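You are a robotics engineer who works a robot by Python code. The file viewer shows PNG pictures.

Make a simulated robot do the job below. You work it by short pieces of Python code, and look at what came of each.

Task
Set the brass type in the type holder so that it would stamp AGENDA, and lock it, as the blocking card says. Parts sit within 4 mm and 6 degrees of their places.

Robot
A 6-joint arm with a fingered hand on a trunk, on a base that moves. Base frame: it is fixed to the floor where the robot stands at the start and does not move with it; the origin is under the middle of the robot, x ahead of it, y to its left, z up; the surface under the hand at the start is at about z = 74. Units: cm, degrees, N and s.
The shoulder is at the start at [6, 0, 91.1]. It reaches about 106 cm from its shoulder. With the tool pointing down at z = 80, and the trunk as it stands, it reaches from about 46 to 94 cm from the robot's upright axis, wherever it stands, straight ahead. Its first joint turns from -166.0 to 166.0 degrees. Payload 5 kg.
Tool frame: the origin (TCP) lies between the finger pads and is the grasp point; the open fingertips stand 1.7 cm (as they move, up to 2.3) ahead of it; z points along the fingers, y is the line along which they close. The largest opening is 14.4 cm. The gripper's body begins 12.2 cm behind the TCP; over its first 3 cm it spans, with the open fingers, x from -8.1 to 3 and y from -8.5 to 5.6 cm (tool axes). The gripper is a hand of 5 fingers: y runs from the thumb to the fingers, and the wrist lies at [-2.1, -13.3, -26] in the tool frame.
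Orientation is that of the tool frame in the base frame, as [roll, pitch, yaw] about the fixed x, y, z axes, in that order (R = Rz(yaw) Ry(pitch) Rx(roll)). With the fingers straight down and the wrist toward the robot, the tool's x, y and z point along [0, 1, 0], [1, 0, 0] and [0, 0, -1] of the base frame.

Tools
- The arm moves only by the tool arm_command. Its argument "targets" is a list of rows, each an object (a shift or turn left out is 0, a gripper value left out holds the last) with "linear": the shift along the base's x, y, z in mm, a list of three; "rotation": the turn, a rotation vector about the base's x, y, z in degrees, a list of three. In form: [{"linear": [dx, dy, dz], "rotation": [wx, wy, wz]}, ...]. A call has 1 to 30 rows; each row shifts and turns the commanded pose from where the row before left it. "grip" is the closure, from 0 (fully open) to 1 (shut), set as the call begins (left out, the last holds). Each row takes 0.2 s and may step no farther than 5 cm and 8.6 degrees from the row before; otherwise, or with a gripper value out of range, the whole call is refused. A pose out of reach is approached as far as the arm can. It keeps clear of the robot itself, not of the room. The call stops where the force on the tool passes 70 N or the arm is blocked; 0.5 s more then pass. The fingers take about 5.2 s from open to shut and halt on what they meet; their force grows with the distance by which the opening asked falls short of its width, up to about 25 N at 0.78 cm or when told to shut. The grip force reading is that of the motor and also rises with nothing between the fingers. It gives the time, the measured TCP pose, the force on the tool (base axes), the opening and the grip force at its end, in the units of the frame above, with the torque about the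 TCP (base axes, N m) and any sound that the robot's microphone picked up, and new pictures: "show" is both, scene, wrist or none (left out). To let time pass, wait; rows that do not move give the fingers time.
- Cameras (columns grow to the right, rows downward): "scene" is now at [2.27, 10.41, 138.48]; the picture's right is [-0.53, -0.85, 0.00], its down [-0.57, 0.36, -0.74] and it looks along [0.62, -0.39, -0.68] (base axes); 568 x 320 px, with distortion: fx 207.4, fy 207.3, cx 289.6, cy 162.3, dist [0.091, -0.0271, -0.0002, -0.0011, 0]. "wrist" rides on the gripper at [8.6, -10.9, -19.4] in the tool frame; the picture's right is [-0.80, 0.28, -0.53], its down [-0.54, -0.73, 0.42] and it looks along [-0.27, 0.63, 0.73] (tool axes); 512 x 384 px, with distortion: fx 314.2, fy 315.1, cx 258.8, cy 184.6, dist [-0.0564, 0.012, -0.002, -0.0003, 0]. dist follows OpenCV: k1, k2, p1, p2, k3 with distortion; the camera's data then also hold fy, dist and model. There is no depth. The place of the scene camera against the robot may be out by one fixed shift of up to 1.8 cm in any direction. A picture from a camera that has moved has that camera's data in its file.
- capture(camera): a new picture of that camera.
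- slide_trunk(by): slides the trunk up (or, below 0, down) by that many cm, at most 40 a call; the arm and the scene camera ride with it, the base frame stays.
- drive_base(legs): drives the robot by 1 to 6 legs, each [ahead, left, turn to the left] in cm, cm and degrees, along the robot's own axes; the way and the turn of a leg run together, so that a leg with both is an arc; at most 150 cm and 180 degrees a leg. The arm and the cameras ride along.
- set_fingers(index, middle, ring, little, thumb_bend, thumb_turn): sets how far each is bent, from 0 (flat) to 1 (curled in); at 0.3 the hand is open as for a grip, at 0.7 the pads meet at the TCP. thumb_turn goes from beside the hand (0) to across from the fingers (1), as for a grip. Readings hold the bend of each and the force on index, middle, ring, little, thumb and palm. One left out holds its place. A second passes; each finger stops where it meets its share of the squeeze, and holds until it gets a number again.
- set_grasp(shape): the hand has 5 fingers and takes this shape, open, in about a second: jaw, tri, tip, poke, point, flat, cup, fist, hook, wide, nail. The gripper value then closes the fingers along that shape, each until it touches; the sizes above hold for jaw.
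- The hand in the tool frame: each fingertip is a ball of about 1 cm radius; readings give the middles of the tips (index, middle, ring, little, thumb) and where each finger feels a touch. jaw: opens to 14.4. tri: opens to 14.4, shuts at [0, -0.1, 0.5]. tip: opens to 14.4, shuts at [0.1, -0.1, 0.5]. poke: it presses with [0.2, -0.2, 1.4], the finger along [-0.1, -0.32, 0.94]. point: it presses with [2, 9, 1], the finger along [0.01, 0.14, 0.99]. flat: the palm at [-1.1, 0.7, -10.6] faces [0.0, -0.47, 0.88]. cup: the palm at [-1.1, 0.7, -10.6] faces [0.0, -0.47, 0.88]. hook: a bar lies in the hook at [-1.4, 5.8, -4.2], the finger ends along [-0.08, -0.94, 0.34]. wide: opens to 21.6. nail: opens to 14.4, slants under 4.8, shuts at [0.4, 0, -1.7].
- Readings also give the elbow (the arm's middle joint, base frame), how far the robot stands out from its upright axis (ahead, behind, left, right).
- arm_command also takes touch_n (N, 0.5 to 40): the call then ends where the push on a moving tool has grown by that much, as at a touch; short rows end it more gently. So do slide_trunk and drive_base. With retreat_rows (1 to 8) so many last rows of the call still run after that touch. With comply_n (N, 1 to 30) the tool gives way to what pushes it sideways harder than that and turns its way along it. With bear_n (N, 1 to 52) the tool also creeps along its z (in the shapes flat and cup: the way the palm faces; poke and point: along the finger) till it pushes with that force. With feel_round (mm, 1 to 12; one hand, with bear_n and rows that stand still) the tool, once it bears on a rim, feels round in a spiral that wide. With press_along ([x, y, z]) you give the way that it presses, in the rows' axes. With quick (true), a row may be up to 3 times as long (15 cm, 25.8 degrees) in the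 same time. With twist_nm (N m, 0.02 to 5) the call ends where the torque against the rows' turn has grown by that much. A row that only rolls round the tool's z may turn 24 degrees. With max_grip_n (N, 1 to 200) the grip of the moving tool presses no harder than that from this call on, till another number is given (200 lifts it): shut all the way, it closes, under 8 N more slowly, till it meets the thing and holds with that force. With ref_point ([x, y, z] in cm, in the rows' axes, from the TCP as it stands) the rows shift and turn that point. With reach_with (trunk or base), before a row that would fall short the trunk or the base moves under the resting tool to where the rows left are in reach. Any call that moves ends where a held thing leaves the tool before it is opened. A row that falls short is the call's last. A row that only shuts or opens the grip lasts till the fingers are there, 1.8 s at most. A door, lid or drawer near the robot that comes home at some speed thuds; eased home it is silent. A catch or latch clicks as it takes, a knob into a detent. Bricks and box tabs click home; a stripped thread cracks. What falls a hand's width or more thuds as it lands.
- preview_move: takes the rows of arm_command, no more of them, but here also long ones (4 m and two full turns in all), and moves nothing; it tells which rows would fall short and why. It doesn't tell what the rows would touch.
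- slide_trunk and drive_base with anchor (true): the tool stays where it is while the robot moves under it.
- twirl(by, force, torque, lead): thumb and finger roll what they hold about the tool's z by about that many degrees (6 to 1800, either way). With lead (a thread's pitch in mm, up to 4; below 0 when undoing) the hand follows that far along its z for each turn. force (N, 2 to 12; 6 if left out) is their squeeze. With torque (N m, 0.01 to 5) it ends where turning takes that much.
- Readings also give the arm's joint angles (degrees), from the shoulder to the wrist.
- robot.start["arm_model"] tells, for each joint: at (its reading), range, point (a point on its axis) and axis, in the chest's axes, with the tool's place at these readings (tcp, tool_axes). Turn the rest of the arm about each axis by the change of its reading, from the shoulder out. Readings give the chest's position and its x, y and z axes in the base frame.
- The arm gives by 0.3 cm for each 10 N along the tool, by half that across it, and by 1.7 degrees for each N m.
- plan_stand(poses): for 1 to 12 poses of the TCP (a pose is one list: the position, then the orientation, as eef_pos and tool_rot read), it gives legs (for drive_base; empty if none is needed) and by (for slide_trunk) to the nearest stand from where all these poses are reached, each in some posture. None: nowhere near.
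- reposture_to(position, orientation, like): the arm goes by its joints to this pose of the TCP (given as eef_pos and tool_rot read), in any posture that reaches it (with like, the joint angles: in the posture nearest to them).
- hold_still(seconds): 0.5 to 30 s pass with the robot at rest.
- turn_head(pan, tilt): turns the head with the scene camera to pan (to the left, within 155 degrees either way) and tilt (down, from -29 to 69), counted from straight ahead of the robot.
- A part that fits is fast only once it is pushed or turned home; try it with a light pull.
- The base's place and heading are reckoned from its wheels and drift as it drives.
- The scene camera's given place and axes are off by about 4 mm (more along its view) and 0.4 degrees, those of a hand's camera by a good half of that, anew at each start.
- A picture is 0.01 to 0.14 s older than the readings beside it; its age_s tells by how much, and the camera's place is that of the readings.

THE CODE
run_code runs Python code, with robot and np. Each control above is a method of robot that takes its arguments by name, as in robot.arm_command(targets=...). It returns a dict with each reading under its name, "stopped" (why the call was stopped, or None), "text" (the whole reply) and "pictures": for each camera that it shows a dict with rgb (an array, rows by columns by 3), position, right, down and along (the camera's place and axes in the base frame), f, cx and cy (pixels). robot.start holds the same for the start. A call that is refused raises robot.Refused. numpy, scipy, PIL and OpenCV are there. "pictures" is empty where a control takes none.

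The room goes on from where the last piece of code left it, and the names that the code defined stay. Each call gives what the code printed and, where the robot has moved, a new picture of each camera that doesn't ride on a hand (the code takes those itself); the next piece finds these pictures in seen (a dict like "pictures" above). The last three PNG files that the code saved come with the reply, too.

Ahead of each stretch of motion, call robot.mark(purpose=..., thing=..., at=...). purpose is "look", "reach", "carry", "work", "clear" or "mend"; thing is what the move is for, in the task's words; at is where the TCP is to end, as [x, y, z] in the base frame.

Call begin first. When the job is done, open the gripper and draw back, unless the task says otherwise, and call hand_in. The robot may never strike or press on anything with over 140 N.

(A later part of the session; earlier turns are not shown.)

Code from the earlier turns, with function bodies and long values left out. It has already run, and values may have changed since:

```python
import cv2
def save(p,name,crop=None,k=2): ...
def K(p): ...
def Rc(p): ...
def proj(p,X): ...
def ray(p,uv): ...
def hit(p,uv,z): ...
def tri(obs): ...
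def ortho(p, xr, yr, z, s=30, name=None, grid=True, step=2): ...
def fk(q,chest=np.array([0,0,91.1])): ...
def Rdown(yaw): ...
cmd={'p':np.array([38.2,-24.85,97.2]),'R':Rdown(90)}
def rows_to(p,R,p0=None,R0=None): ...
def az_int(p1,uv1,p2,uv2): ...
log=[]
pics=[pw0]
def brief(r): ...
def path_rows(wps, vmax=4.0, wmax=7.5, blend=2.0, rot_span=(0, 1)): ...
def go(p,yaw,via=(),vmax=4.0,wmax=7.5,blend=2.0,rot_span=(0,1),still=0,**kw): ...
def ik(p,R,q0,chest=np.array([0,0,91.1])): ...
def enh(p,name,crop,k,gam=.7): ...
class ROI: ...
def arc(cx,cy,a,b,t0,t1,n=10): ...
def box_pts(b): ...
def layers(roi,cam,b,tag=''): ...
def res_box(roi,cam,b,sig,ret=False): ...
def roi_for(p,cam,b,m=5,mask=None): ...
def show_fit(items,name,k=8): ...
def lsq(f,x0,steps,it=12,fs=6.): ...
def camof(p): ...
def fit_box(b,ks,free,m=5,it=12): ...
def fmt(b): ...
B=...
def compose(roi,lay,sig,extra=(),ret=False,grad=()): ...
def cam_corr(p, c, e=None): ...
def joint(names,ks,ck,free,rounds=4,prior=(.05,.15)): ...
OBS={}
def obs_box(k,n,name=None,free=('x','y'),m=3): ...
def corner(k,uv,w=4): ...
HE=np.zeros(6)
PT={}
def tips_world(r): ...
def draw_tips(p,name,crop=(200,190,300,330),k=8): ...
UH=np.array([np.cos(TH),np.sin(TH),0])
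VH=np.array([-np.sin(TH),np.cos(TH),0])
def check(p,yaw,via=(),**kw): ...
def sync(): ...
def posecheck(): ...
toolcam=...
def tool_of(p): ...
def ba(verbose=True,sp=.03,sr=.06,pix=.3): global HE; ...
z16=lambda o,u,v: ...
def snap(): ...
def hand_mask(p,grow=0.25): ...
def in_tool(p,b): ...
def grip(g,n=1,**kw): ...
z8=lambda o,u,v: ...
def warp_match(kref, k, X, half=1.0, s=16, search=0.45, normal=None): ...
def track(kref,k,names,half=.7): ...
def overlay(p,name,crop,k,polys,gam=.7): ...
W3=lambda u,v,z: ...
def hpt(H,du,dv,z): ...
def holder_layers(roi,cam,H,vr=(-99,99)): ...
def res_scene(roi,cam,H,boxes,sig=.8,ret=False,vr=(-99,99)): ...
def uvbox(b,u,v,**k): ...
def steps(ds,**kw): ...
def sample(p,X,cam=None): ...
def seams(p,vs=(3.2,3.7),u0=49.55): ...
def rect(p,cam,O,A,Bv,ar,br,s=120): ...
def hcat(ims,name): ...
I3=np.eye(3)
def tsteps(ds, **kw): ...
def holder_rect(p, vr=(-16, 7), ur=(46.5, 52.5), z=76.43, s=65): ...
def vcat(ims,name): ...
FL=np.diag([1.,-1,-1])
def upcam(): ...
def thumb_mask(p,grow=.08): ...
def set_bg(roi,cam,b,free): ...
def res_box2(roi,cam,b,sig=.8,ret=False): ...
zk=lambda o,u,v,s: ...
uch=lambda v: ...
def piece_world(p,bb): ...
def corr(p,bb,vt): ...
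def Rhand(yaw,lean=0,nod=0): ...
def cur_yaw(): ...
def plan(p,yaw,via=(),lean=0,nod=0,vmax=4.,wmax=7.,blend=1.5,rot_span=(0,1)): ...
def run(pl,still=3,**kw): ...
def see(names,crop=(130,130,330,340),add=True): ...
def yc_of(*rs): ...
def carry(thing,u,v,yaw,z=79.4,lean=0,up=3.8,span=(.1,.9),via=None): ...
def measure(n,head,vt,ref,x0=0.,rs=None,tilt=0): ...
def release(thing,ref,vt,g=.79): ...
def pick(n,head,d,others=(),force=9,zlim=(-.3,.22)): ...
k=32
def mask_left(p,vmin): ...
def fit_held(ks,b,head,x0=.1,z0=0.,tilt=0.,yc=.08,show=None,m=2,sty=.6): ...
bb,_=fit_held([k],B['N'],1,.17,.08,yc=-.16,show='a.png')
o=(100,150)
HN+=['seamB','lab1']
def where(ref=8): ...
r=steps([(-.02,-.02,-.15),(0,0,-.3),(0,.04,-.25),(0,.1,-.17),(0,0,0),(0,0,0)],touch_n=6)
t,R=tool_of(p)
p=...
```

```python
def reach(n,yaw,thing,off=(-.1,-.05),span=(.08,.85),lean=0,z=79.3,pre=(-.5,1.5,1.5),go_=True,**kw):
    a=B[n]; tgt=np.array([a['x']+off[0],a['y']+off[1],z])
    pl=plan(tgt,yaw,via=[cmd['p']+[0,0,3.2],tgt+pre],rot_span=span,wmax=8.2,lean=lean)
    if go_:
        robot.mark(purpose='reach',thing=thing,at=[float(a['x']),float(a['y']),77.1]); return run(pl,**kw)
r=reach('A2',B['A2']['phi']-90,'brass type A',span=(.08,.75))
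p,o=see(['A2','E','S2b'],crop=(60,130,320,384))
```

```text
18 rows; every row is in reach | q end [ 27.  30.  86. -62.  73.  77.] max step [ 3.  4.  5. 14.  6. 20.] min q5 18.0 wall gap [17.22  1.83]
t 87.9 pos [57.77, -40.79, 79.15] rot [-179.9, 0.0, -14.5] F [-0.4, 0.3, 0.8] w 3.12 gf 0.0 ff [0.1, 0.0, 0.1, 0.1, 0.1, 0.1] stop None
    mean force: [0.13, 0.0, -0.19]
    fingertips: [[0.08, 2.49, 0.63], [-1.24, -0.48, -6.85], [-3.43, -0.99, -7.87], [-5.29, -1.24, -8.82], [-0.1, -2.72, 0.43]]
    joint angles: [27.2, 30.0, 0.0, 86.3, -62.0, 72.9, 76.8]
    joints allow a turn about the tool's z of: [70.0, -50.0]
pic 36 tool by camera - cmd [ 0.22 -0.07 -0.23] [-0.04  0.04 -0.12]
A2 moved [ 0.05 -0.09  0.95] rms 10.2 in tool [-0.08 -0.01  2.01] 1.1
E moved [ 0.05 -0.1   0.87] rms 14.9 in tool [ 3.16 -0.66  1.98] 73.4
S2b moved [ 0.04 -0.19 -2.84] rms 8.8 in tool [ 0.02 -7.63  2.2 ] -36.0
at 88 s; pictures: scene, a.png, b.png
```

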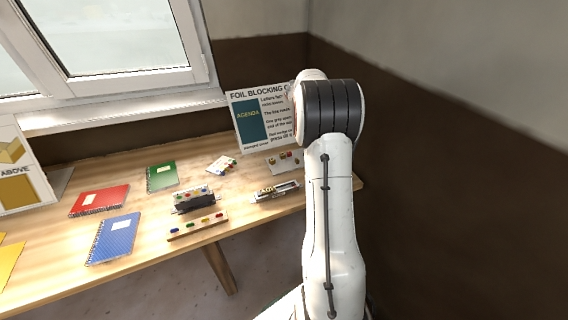

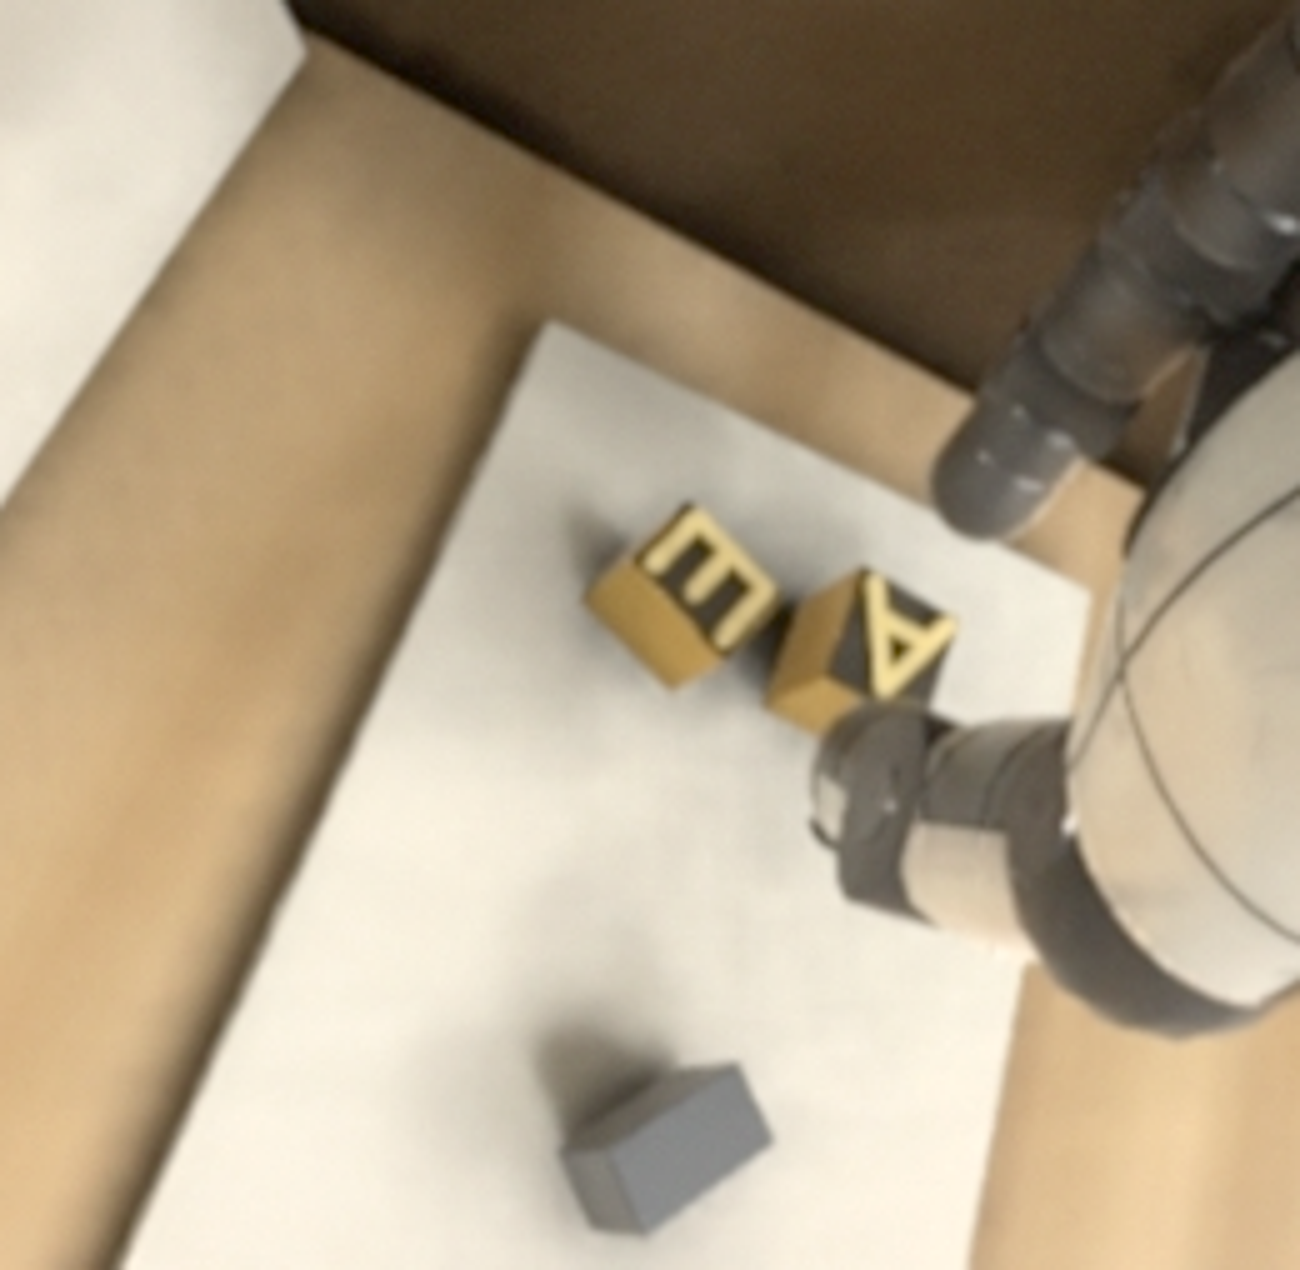

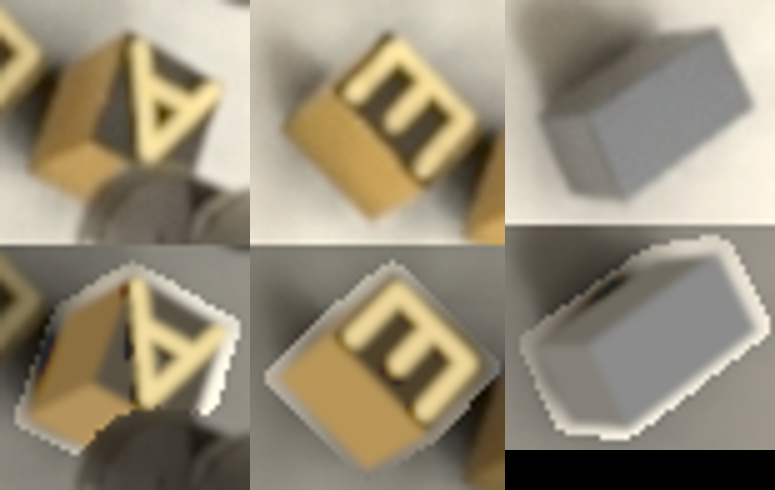

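```python
B['S2b'].update(x=59.78,y=-33.38,phi=39.8); B['A2'].update(ma=.2,mb=.26,phi=76.2)
g0_=pick('A2',-1,(-.13,0,-2.08,.8),['E'])
```

```text
t 89.3 pos [57.68, -40.65, 76.98] rot [180.0, 0.2, -13.8] F [-0.3, -0.6, 0.2] w 3.12 gf 0.1 ff [0.0, 0.1, 0.1, 0.0, 0.0, 0.0] stop None
    fingertips: [[0.08, 2.49, 0.63], [-1.24, -0.48, -6.85], [-3.43, -0.99, -7.87], [-5.29, -1.24, -8.82], [-0.1, -2.72, 0.43]]
    joint angles: [27.2, 30.9, 0.0, 87.9, -62.0, 70.0, 78.9]
    joints allow a turn about the tool's z of: [70.0, -50.0]
pic 37 tool by camera - cmd [ 0.28  0.16 -0.16] [-0.02  0.2  -0.02]
A2 moved [0.04 0.11 0.14] rms 8.2 in tool [-0.01  0.04  0.  ] 0.1
E moved [0.04 0.07 0.35] rms 9.4 in tool [ 3.24 -0.53 -0.05] 72.0
t 90.8 pos [57.68, -40.64, 76.98] rot [180.0, 0.3, -13.8] F [0.9, 0.5, 0.1] w 1.66 gf 8.6 ff [8.5, 0.0, 0.0, 0.0, 8.6, 0.0] stop None
    mean force: [0.14, -0.17, 0.21]
    fingertips: [[0.13, 1.69, 0.67], [-1.21, -0.49, -7.55], [-3.48, -0.92, -8.58], [-5.04, -0.97, -9.46], [-0.05, -1.99, 0.41]]
    touch: [[0.12, 1.04, 0.57], -, -, -, [0.03, -1.1, 0.31]]
    joint angles: [27.2, 30.8, 0.0, 88.0, -62.0, 70.0, 79.0]
    joints allow a turn about the tool's z of: [70.0, -50.0]
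pic 38 tool by camera - cmd [ 0.28  0.17 -0.17] [-0.02  0.21 -0.03]
held: top [ 0.08 -0.06 -0.1 ] bottom [ 0.13 -0.07  2.23] yaw off 1.4 tilt 1.3 -0.1 rms 7.0
at 91 s; pictures: scene, a.png, b.png, c.png
```

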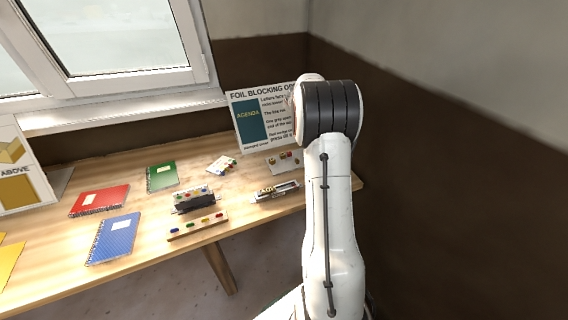

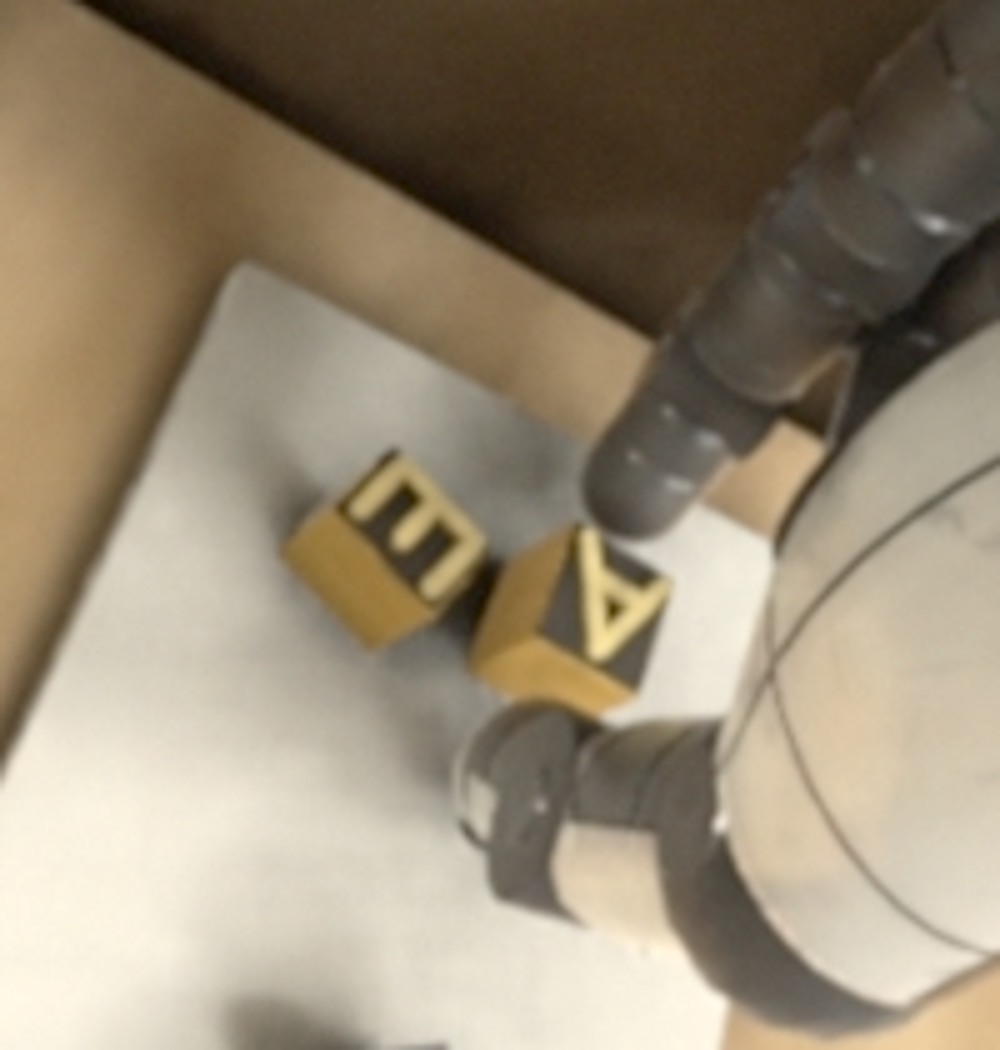

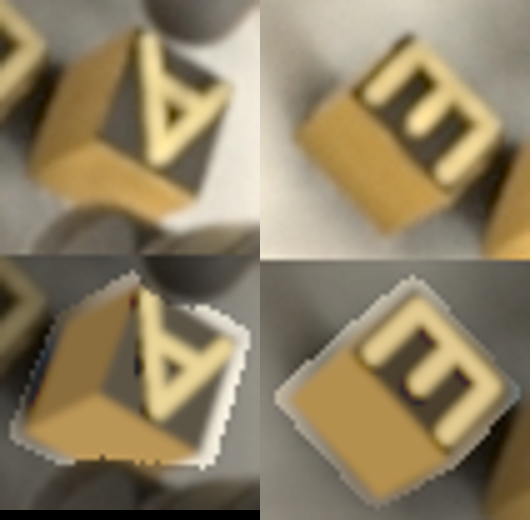

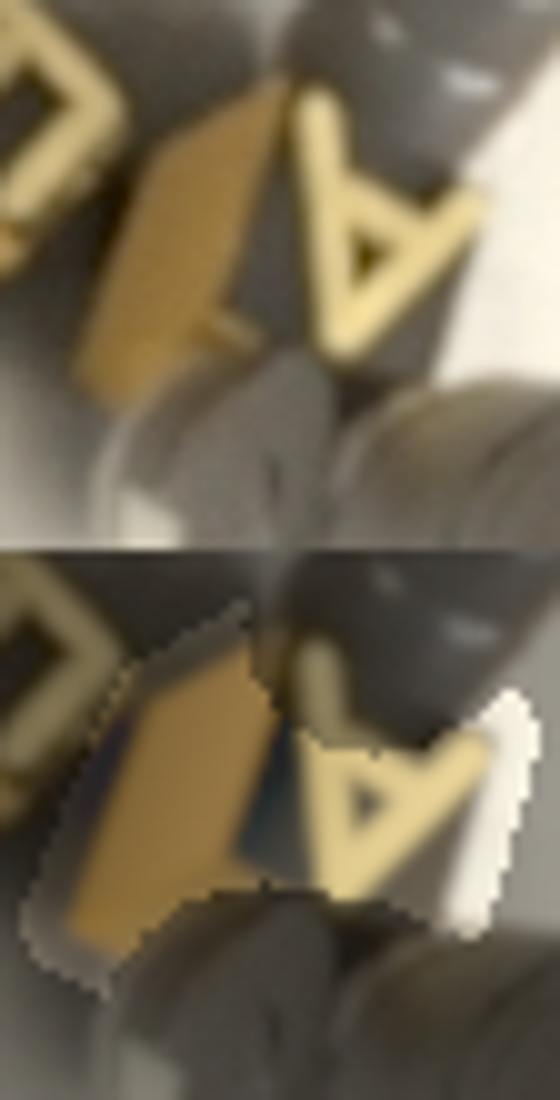

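```python
r=carry('brass type A',49.22,-9.15,-100.6,z=78.95,span=(.18,.88))
bb,c=measure('A2',-1,-9.1,18,.08,[g0_,r])
```

```text
17 rows; every row is in reach | q end [ 17.  27.  92. -46. 122. 132.] max step [2. 2. 3. 3. 7. 6.] min q5 70.0 wall gap [17.21  1.88]
t 94.9 pos [47.42, -16.44, 78.94] rot [-180.0, 0.1, -100.4] F [0.1, -0.1, -1.2] w 1.65 gf 8.9 ff [8.3, 0.1, 0.0, 0.0, 8.3, 0.1] stop None
    mean force: [0.3, -0.04, -0.97]
    fingertips: [[0.08, 1.86, 0.61], [-1.16, -0.39, -8.43], [-3.62, -0.67, -9.31], [-5.22, -0.82, -10.01], [-0.05, -1.99, 0.41]]
    touch: [[0.01, 1.03, 0.61], -, -, -, [0.03, -1.09, 0.37]]
    joint angles: [17.0, 26.5, 0.0, 91.6, -46.1, 122.3, 131.8]
    joints allow a turn about the tool's z of: [50.0, -150.0]
pic 39 tool by camera - cmd [0.32 0.39 0.13] [0.07 0.01 0.06]
iBR 0.82 [-0.2  0.1]; iFR 0.86 [1.1 1. ]; hBR 0.39 [0.1 0.7]; hFR 0.9 [1.2 1.2]; mark 0.85 [1.1 0.9]; earB 0.83 [0.7 1.3]; earF 0.62 [-0.2  1.3]; 
tool u,v,z 49.44 -8.79 79.07 yaw -100.5
yc -0.05
held: top [ 0.1  -0.04 -0.09] bottom [ 0.15 -0.05  2.23] yaw off 2.2 tilt 1.3 -0.2 rms 5.2
piece bottom: du -0.053 v -8.94 left face v -7.94 right -9.88 z 76.84 yaw 1.1 | tool z 79.07
corr [ 0.06 -0.16 -1.06 76.84]
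at 95 s; pictures: scene, a.png, b.png
```

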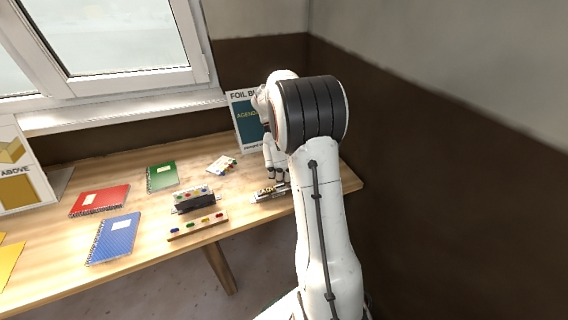

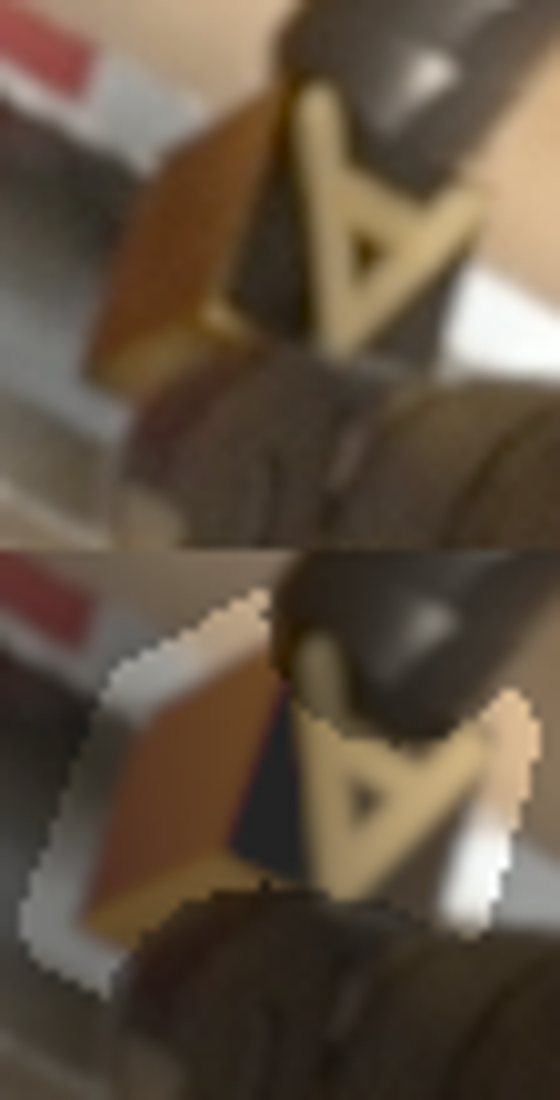

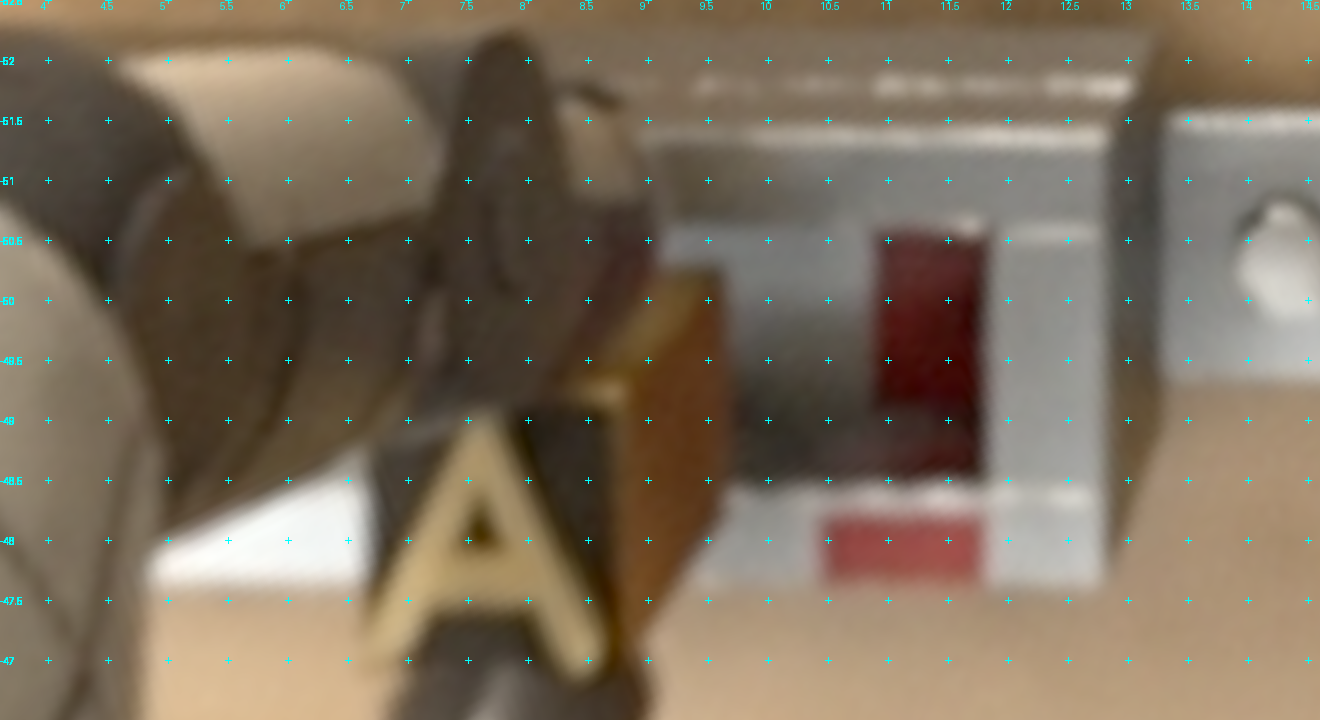

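```python
r=steps([(.01,-.08,-.2,-1.3),(0,0,-.3),(0,0,-.3),(0,0,-.18),(0,0,0),(0,0,0)],touch_n=6)
for n in ('hBR','earF'): OBS[(39,n)]=proj(camof(pics[39]),PT[n])[0]
p=where(39); t,R=tool_of(p)
if not r['stopped'] and t[2]<78.25:
    p=release('brass type A',39,-8)
else: vcat([holder_rect(p,(-14,-3),s=120)],'b.png')
```

```text
t 96.3 pos [47.41, -16.68, 78.07] rot [179.9, 0.1, -101.7] F [1.8, -0.3, 0.5] w 1.69 gf 9.0 ff [8.5, 0.0, 0.1, 0.0, 9.5, 0.0] stop None
    mean force: [1.39, -0.31, 0.29]
    fingertips: [[0.11, 1.68, 0.63], [-1.16, -0.39, -8.43], [-3.46, -0.66, -9.28], [-5.22, -0.82, -10.01], [-0.05, -1.99, 0.41]]
    touch: [[0.0, 1.14, 0.65], -, -, -, [-0.01, -1.14, 0.37]]
    joint angles: [17.5, 27.3, 0.0, 91.8, -44.8, 120.9, 133.4]
    joints allow a turn about the tool's z of: [50.0, -150.0]
pic 40 tool by camera - cmd [0.25 0.18 0.11] [0.17 0.09 0.17]
iBR 0.93 [-0.8  0.7]; iFR 0.97 [-0.9  0.4]; hBR 0.95 [-1.3  0.3]; hFR 0.95 [-0.8  0.5]; mark 0.95 [-0.8  0.4]; earB 0.98 [-0.7  0.5]; earF 0.96 [-0.7  0.3]; 
tool u,v,z 49.41 -8.98 78.11 yaw -101.7
t 97.8 pos [47.44, -16.64, 78.0] rot [179.8, 0.1, -101.9] F [-0.9, 0.0, -0.4] w 2.94 gf 0.1 ff [0.0, 0.1, 0.1, 0.0, 0.0, 0.0] stop None
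    mean force: [0.56, -0.49, 0.16]
    fingertips: [[0.06, 2.5, 0.62], [-1.2, -0.54, -6.88], [-3.5, -0.97, -7.95], [-5.2, -1.22, -8.88], [0.04, -2.54, 0.34]]
    joint angles: [17.5, 27.4, 0.0, 91.9, -44.7, 120.7, 133.6]
    joints allow a turn about the tool's z of: [50.0, -150.0]
pic 41 tool by camera - cmd [0.19 0.22 0.07] [0.1  0.11 0.06]
iBR 0.94 [-0.4 -0.4]; iFR 0.94 [-0.4 -0.6]; hBR 0.88 [-0.8 -1. ]; hFR 0.84 [ 0.  -0.7]; mark 0.92 [-0.4 -0.6]; earB 0.98 [-0.3 -0.8]; earF 0.97 [-0.3 -0.8]; 
tool u,v,z 49.41 -8.94 78.03 yaw -101.8
at 98 s; pictures: scene, b.png
```

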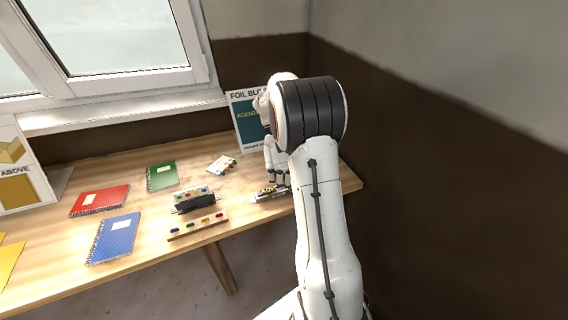

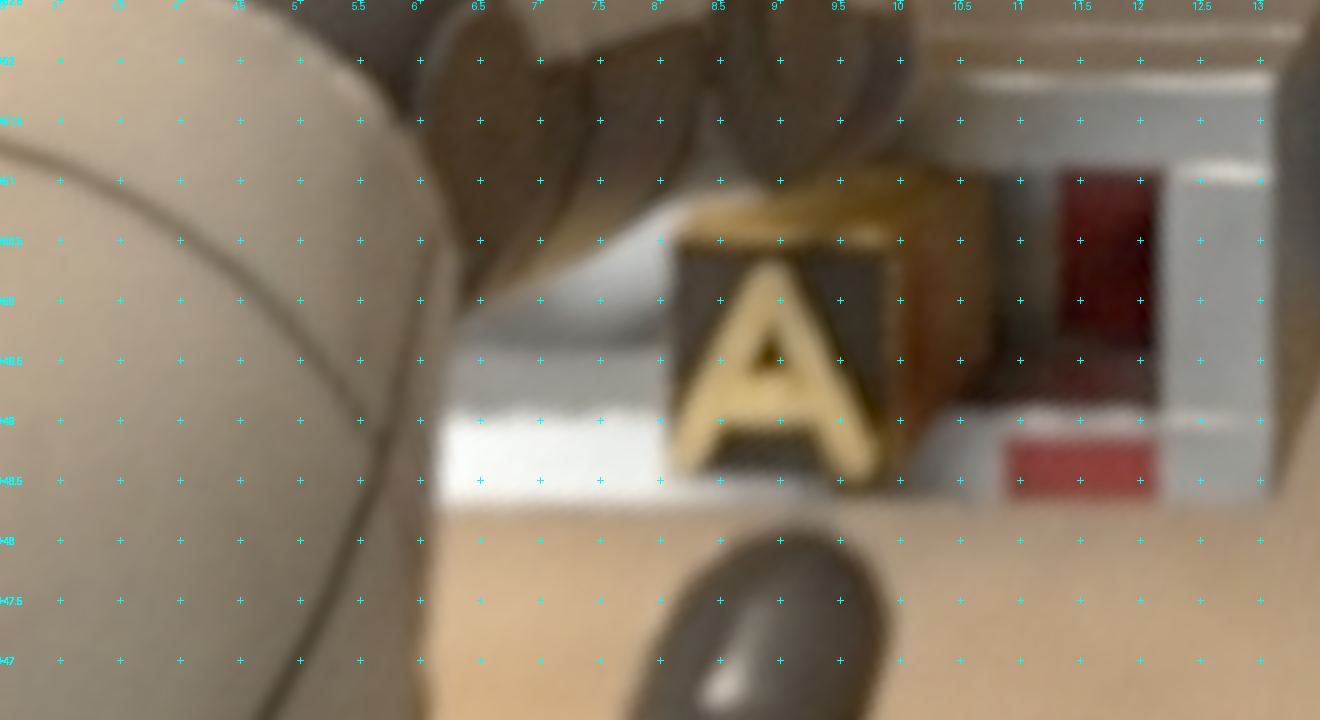

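```python
def in_tool(p,b):
    t,R=tool_of(p); y=R[:,1].copy(); y[2]=0; y/=np.linalg.norm(y); Rl=np.array([[-y[1],y[0],0],y,[0,0,-1]]).T
    X=(np.array([b['x'],b['y'],b['z1']])-t)@Rl; h=np.array([np.cos(np.radians(b['phi'])),np.sin(np.radians(b['phi'])),0])@Rl
    return X,(np.degrees(np.arctan2(h[0],h[1]))+90)%180-90
sync(); B['E']['phi']=-31.3
reach('E',58.7,'brass type E',off=(-.15,0),span=(.06,.82),lean=15,go_=False)
r=reach('E',58.7,'brass type E',off=(-.15,0),span=(.06,.82),lean=15)
p,o=see(['E','S2b'],crop=(60,130,320,384))
```

```text
25 rows; every row is in reach | q end [ 33.  23.  97. -34.  28.   8.] max step [ 2.  4.  4.  6.  7. 10.] min q5 28.0 wall gap [14.76  1.14]
25 rows; every row is in reach | q end [ 33.  23.  97. -34.  28.   8.] max step [ 2.  4.  4.  6.  7. 10.] min q5 28.0 wall gap [14.76  1.14]
t 103.6 pos [61.15, -40.94, 79.39] rot [-180.0, 14.8, 58.6] F [-0.2, 0.9, -0.4] w 2.93 gf 0.0 ff [0.1, 0.0, 0.0, 0.1, 0.0, 0.0] stop None
    mean force: [-0.11, -0.35, -0.32]
    fingertips: [[0.06, 2.5, 0.62], [-1.22, -0.57, -6.74], [-3.46, -1.01, -7.79], [-5.13, -1.17, -8.79], [0.04, -2.54, 0.34]]
    joint angles: [33.2, 23.0, 0.0, 96.9, -33.8, 28.0, 7.1]
    joints allow a turn about the tool's z of: [0.0, 0.0]
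pic 42 tool by camera - cmd [ 0.13  0.11 -0.07] [ 0.27 -0.23 -0.13]
E moved [-0.16  0.16  2.59] rms 6.9 in tool [-0.03 -0.15  2.16] 2.7
S2b moved [-0.17  0.09 -5.72] rms 7.8 in tool [ 5.69 -5.1   2.36] 65.5
at 104 s; pictures: scene, a.png, b.png
```

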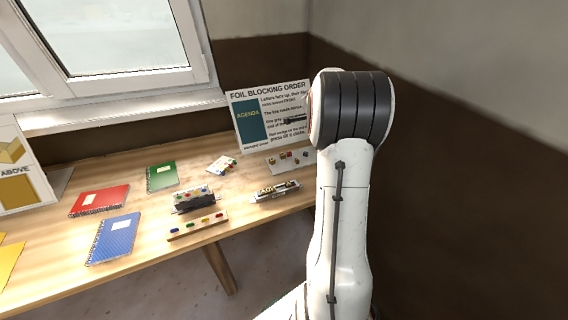

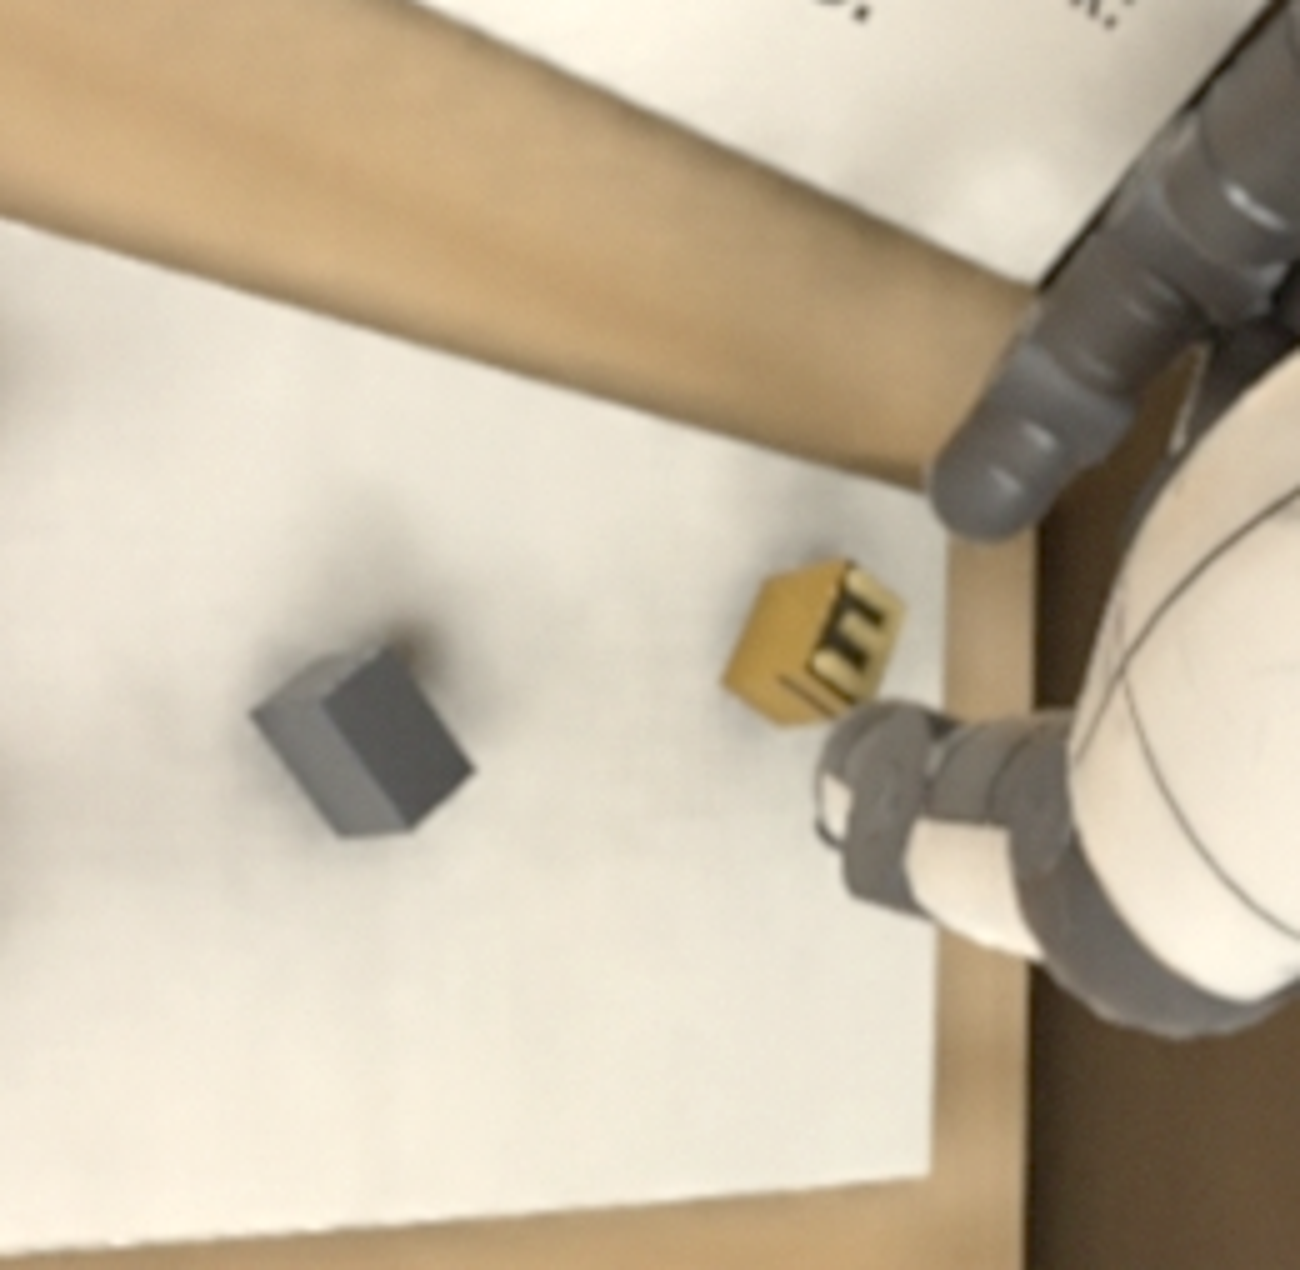

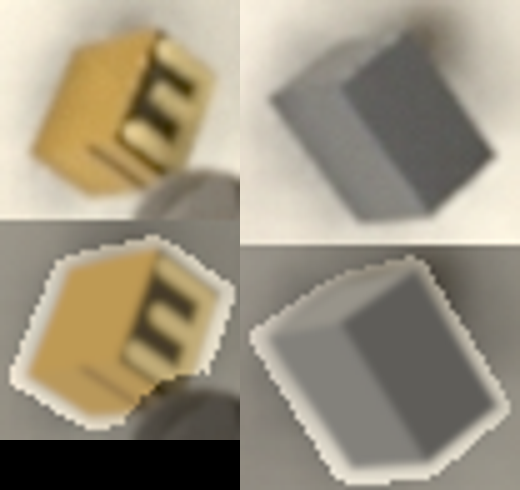

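```python
def pick(n,head,d,others=(),force=9,zlim=(-.3,.22)):
    dz=d[2]
    r=tsteps([(d[0],d[1],dz*.27,d[3]),(0,0,dz*.32),(0,0,dz*.27),(0,0,dz*.14),(0,0,0)],touch_n=6)
    p,o=see([n]+list(others)); X,ya=in_tool(p,o[n])
    if not r['stopped'] and abs(X[0])<.4 and abs(X[1])<.3 and zlim[0]<X[2]<zlim[1] and abs(ya)<5:
        r=grip(1.0,max_grip_n=force); p=snap(); k=len(pics)-1; bb,_=fit_held([k],B[n],head,X[0],0,yc=yc_of(r),show='c.png',tilt=cmd['lean']); piece_world(p,bb)
    else: print('NOT CLOSED')
    return r
g0_=pick('E',1,(-.03,-.06,-2.25,1.0),['S2b'])
```

```text
t 105.0 pos [60.98, -40.87, 76.99] rot [-179.9, 15.1, 59.7] F [-0.1, 0.0, -0.5] w 2.93 gf 0.1 ff [0.0, 0.0, 0.0, 0.0, 0.1, 0.0] stop None
    fingertips: [[0.06, 2.5, 0.62], [-1.22, -0.57, -6.74], [-3.46, -1.01, -7.79], [-5.13, -1.17, -8.79], [0.04, -2.54, 0.34]]
    joint angles: [33.0, 24.3, 0.0, 98.6, -36.1, 24.8, 10.4]
    joints allow a turn about the tool's z of: [0.0, 0.0]
pic 43 tool by camera - cmd [0.17 0.24 0.08] [-0.17  0.11 -0.09]
E moved [-0.06 -0.03  2.01] rms 8.2 in tool [-0.25  0.13  0.05] 1.1
S2b moved [-0.08 -0.04 -4.47] rms 6.2 in tool [ 5.62 -4.76  0.26] 65.7
t 106.3 pos [60.97, -40.87, 76.97] rot [-179.9, 15.1, 59.6] F [0.6, 1.0, -0.2] w 1.69 gf 8.9 ff [9.6, 0.0, 0.0, 0.0, 9.6, 0.1] stop None
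    mean force: [0.21, -0.31, 0.15]
    fingertips: [[0.0, 1.85, 0.63], [-1.22, -0.55, -7.34], [-3.43, -1.0, -8.35], [-5.16, -1.09, -9.39], [-0.02, -1.95, 0.37]]
    touch: [[0.18, 1.2, 0.57], -, -, -, [0.01, -1.02, 0.42]]
    joint angles: [33.0, 24.2, 0.0, 98.6, -36.1, 24.7, 10.4]
    joints allow a turn about the tool's z of: [0.0, 0.0]
pic 44 tool by camera - cmd [0.16 0.24 0.07] [-0.15  0.1  -0.11]
held: top [-0.17  0.04 -0.01] bottom [0.38 0.03 2.26] yaw off 0.7 tilt 13.8 0.1 rms 3.9
piece bottom: du 17.114 v -30.85 left face v -29.76 right -31.9 z 74.84 yaw -20.4 | tool z 77.12
at 106 s; pictures: scene, a.png, b.png, c.png
```

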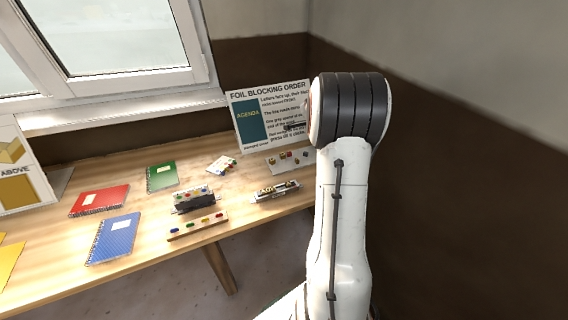

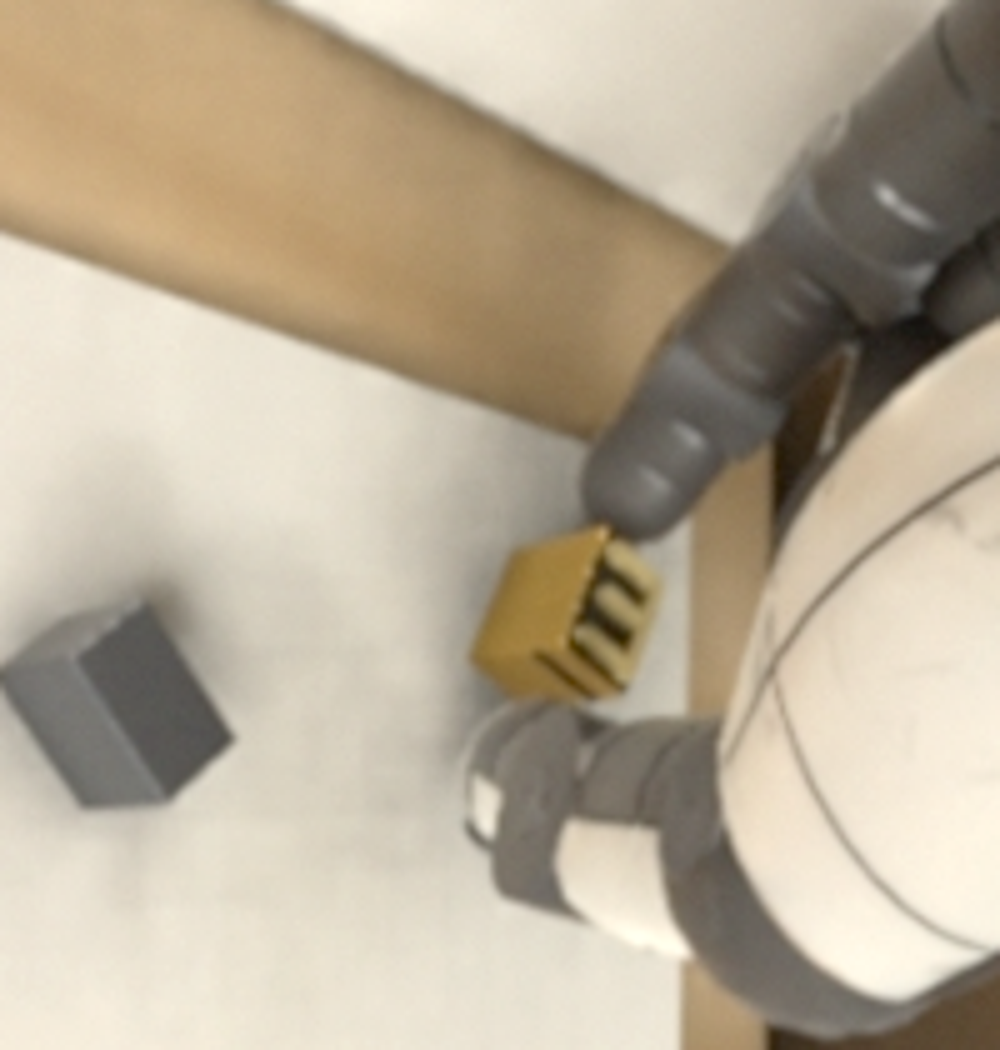

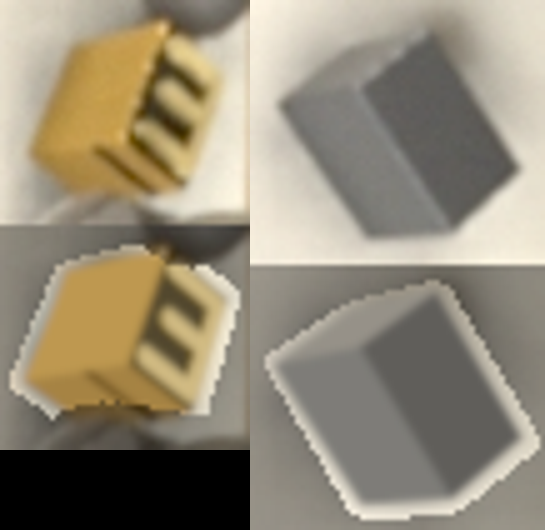

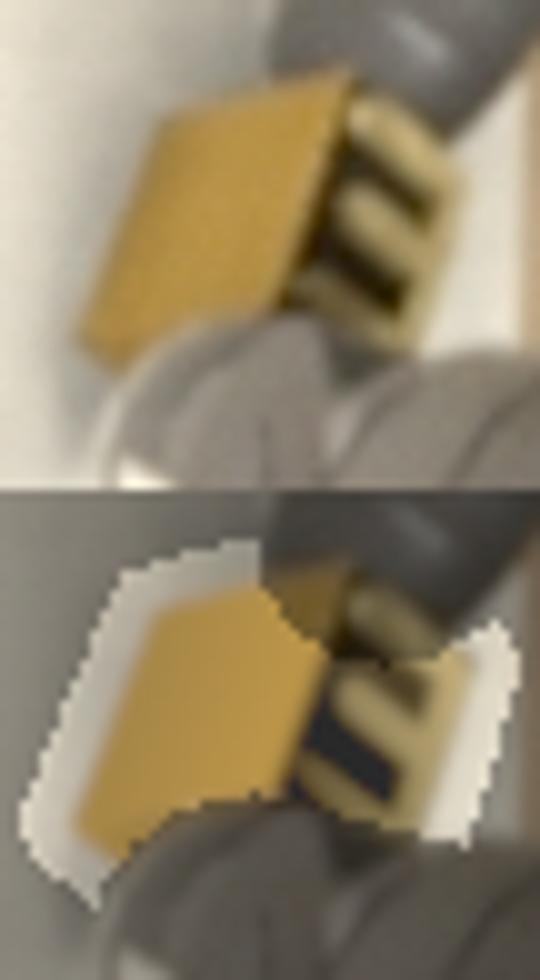

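```python
B['S2b'].update(phi=37.5)
r=carry('brass type E',49.28,-5.1,80.0,z=79.3,lean=15,span=(.3,.88))
def measure(n,head,vt,ref,x0=0.,rs=None,left=None):
    p=where(ref); k=len(pics)-1; yc=yc_of(*(rs or [log[-1]])); print('yc',round(yc,2))
    if left is not None:
        m=p['free'].astype('uint8'); P=[W3(u,v,z) for u in (48.5,50.7) for v in left for z in (77.75,76.43)]
        cv2.fillConvexPoly(m,cv2.convexHull(np.round(proj(camof(p),P)).astype('int32')),0); p['free']=m>0
    bb,_=fit_held([k],B[n],head,x0,0,yc=yc,show='a.png',tilt=cmd['lean']); c=corr(p,bb,vt); print('corr',np.array(c))
    vcat([holder_rect(p,(vt-4.5,vt+9),s=110)],'b.png'); return bb,c
bb,c=measure('E',1,-4.9,32,-.17,[g0_,r],left=(-3.95,3)); print(seams(pics[-1]))
```

```text
12 rows; every row is in reach | q end [ 11. -15. 141. -43.  22.  20.] max step [3. 4. 6. 6. 3. 8.] min q5 22.0 wall gap [14.63  1.16]
t 110.3 pos [48.1, -12.43, 79.29] rot [-179.8, 14.9, 80.0] F [0.9, 0.4, -1.5] w 1.65 gf 9.6 ff [9.1, 0.0, 0.0, 0.0, 9.0, 0.0] stop None
    mean force: [0.24, 0.16, -0.71]
    fingertips: [[0.0, 1.85, 0.63], [-1.2, -0.32, -8.35], [-3.61, -0.68, -9.3], [-5.39, -0.67, -10.01], [-0.02, -1.95, 0.37]]
    touch: [[0.12, 1.06, 0.59], -, -, -, [0.07, -1.02, 0.36]]
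    joint angles: [10.7, -14.2, 0.0, 140.9, -42.4, 22.1, 20.2]
    joints allow a turn about the tool's z of: [0.0, 0.0]
pic 45 tool by camera - cmd [0.18 0.32 0.06] [ 0.21  0.02 -0.04]
hBL 0.92 [ 0.4 -0.2]; hFL 0.78 [-3.  -0.7]; earLB 0.97 [1.1 0.3]; earLF 0.95 [1.  0.3]; seamB 0.89 [-0.4 -0.4]; lab1 0.9 [-0.2  0.2]; 
tool u,v,z 49.4 -4.73 79.37 yaw 80.0
yc 0.02
held: top [-0.16  0.02 -0.01] bottom [ 0.38 -0.    2.26] yaw off 3.8 tilt 13.5 -0.3 rms 5.3
piece bottom: du -0.181 v -4.94 left face v -4.11 right -5.72 z 77.09 yaw 3.1 | tool z 79.37
corr [ 0.19  0.04 -3.14 77.09]
[48.55 50.74]
at 110 s; pictures: scene, a.png, b.png
```

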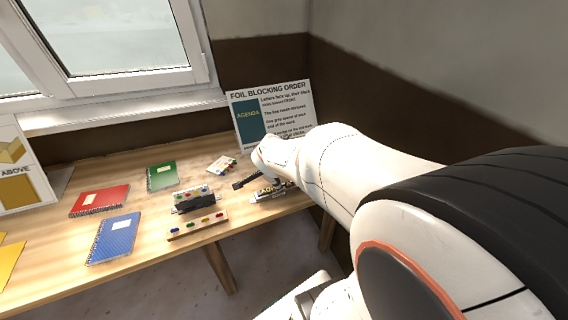

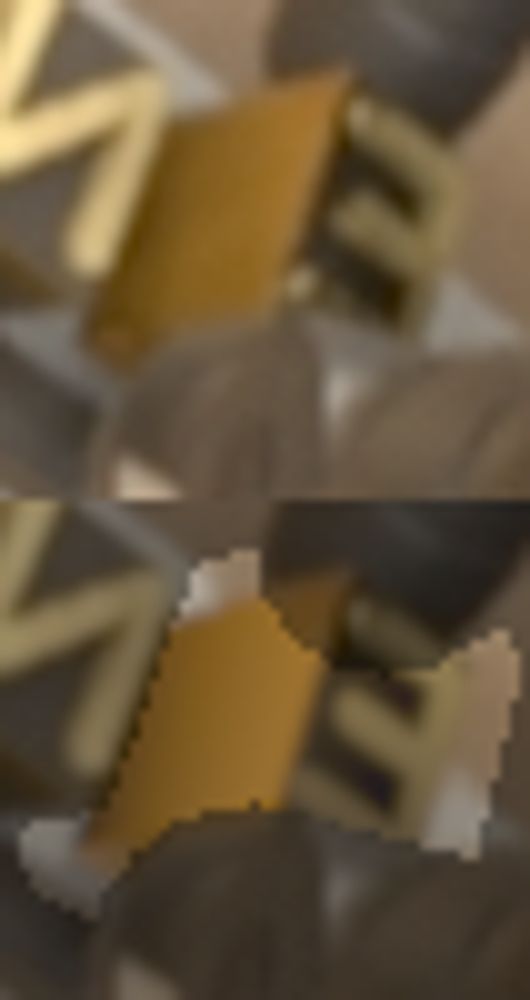

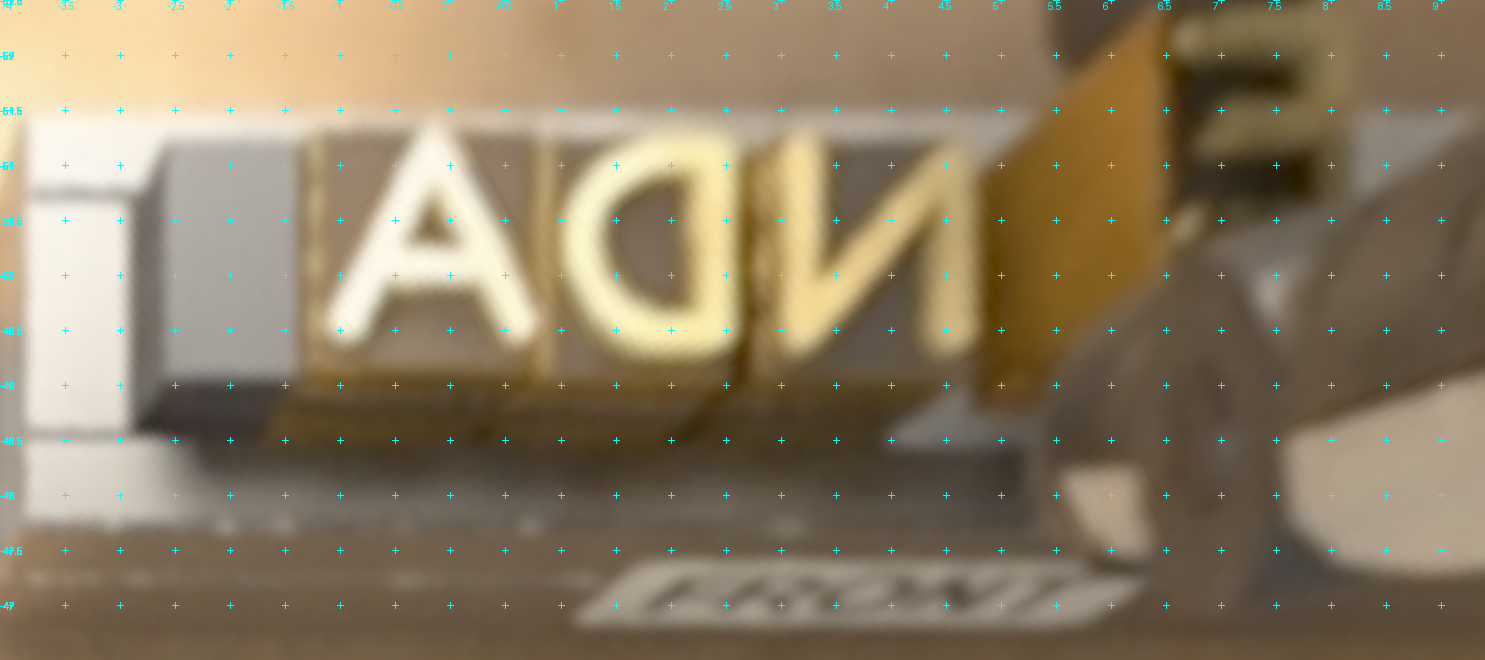

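```python
OBS.pop((45,'hFL'),None); ba(False,sp=.07,sr=.1,pix=.35); print(np.array(corr(pics[45],bb,-4.9)),seams(pics[45]))
r=steps([(.1,-.03,-.22,-1.5),(0,0,-.26),(0,0,0),(0,0,0)])
p=where(45); print(seams(p)); print(np.array(corr(p,bb,-4.9))); vcat([holder_rect(p,(-9.4,4.1),s=110)],'b.png')
```

```text
piece bottom: du -0.179 v -4.92 left face v -4.09 right -5.7 z 77.07 yaw 3.1 | tool z 79.35
[ 0.19  0.02 -3.12 77.07] [48.55 50.74]
t 111.1 pos [48.15, -12.69, 78.68] rot [179.6, 14.9, 78.4] F [0.0, 0.6, -1.5] w 1.5 gf 9.4 ff [8.5, 0.0, 0.0, 0.0, 8.5, 0.0] stop None
    mean force: [-0.21, -0.37, -0.79]
    fingertips: [[0.0, 1.85, 0.63], [-1.2, -0.32, -8.35], [-3.61, -0.6, -9.27], [-5.39, -0.67, -10.01], [-0.02, -1.95, 0.37]]
    touch: [[0.14, 1.14, 0.6], -, -, -, [-0.02, -1.09, 0.43]]
    joint angles: [10.2, -13.5, 0.0, 141.3, -48.0, 21.9, 27.3]
    joints allow a turn about the tool's z of: [0.0, 0.0]
pic 46 tool by camera - cmd [ 0.16  0.27 -0.11] [ 0.12 -0.28 -0.04]
hBL 0.96 [-1.5  0.2]; earLB 0.98 [-1.6  0.2]; earLF 0.98 [-1.8  0.2]; seamB 0.98 [-1.5  0.2]; lab1 0.97 [-1.2  0.3]; 
tool u,v,z 49.53 -4.89 78.79 yaw 78.5
[48.54 50.72]
piece bottom: du -0.032 v -5.1 left face v -4.29 right -5.85 z 76.5 yaw 1.6 | tool z 78.79
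[ 0.04  0.2  -1.61 76.5 ]
at 111 s; pictures: scene, b.png
```

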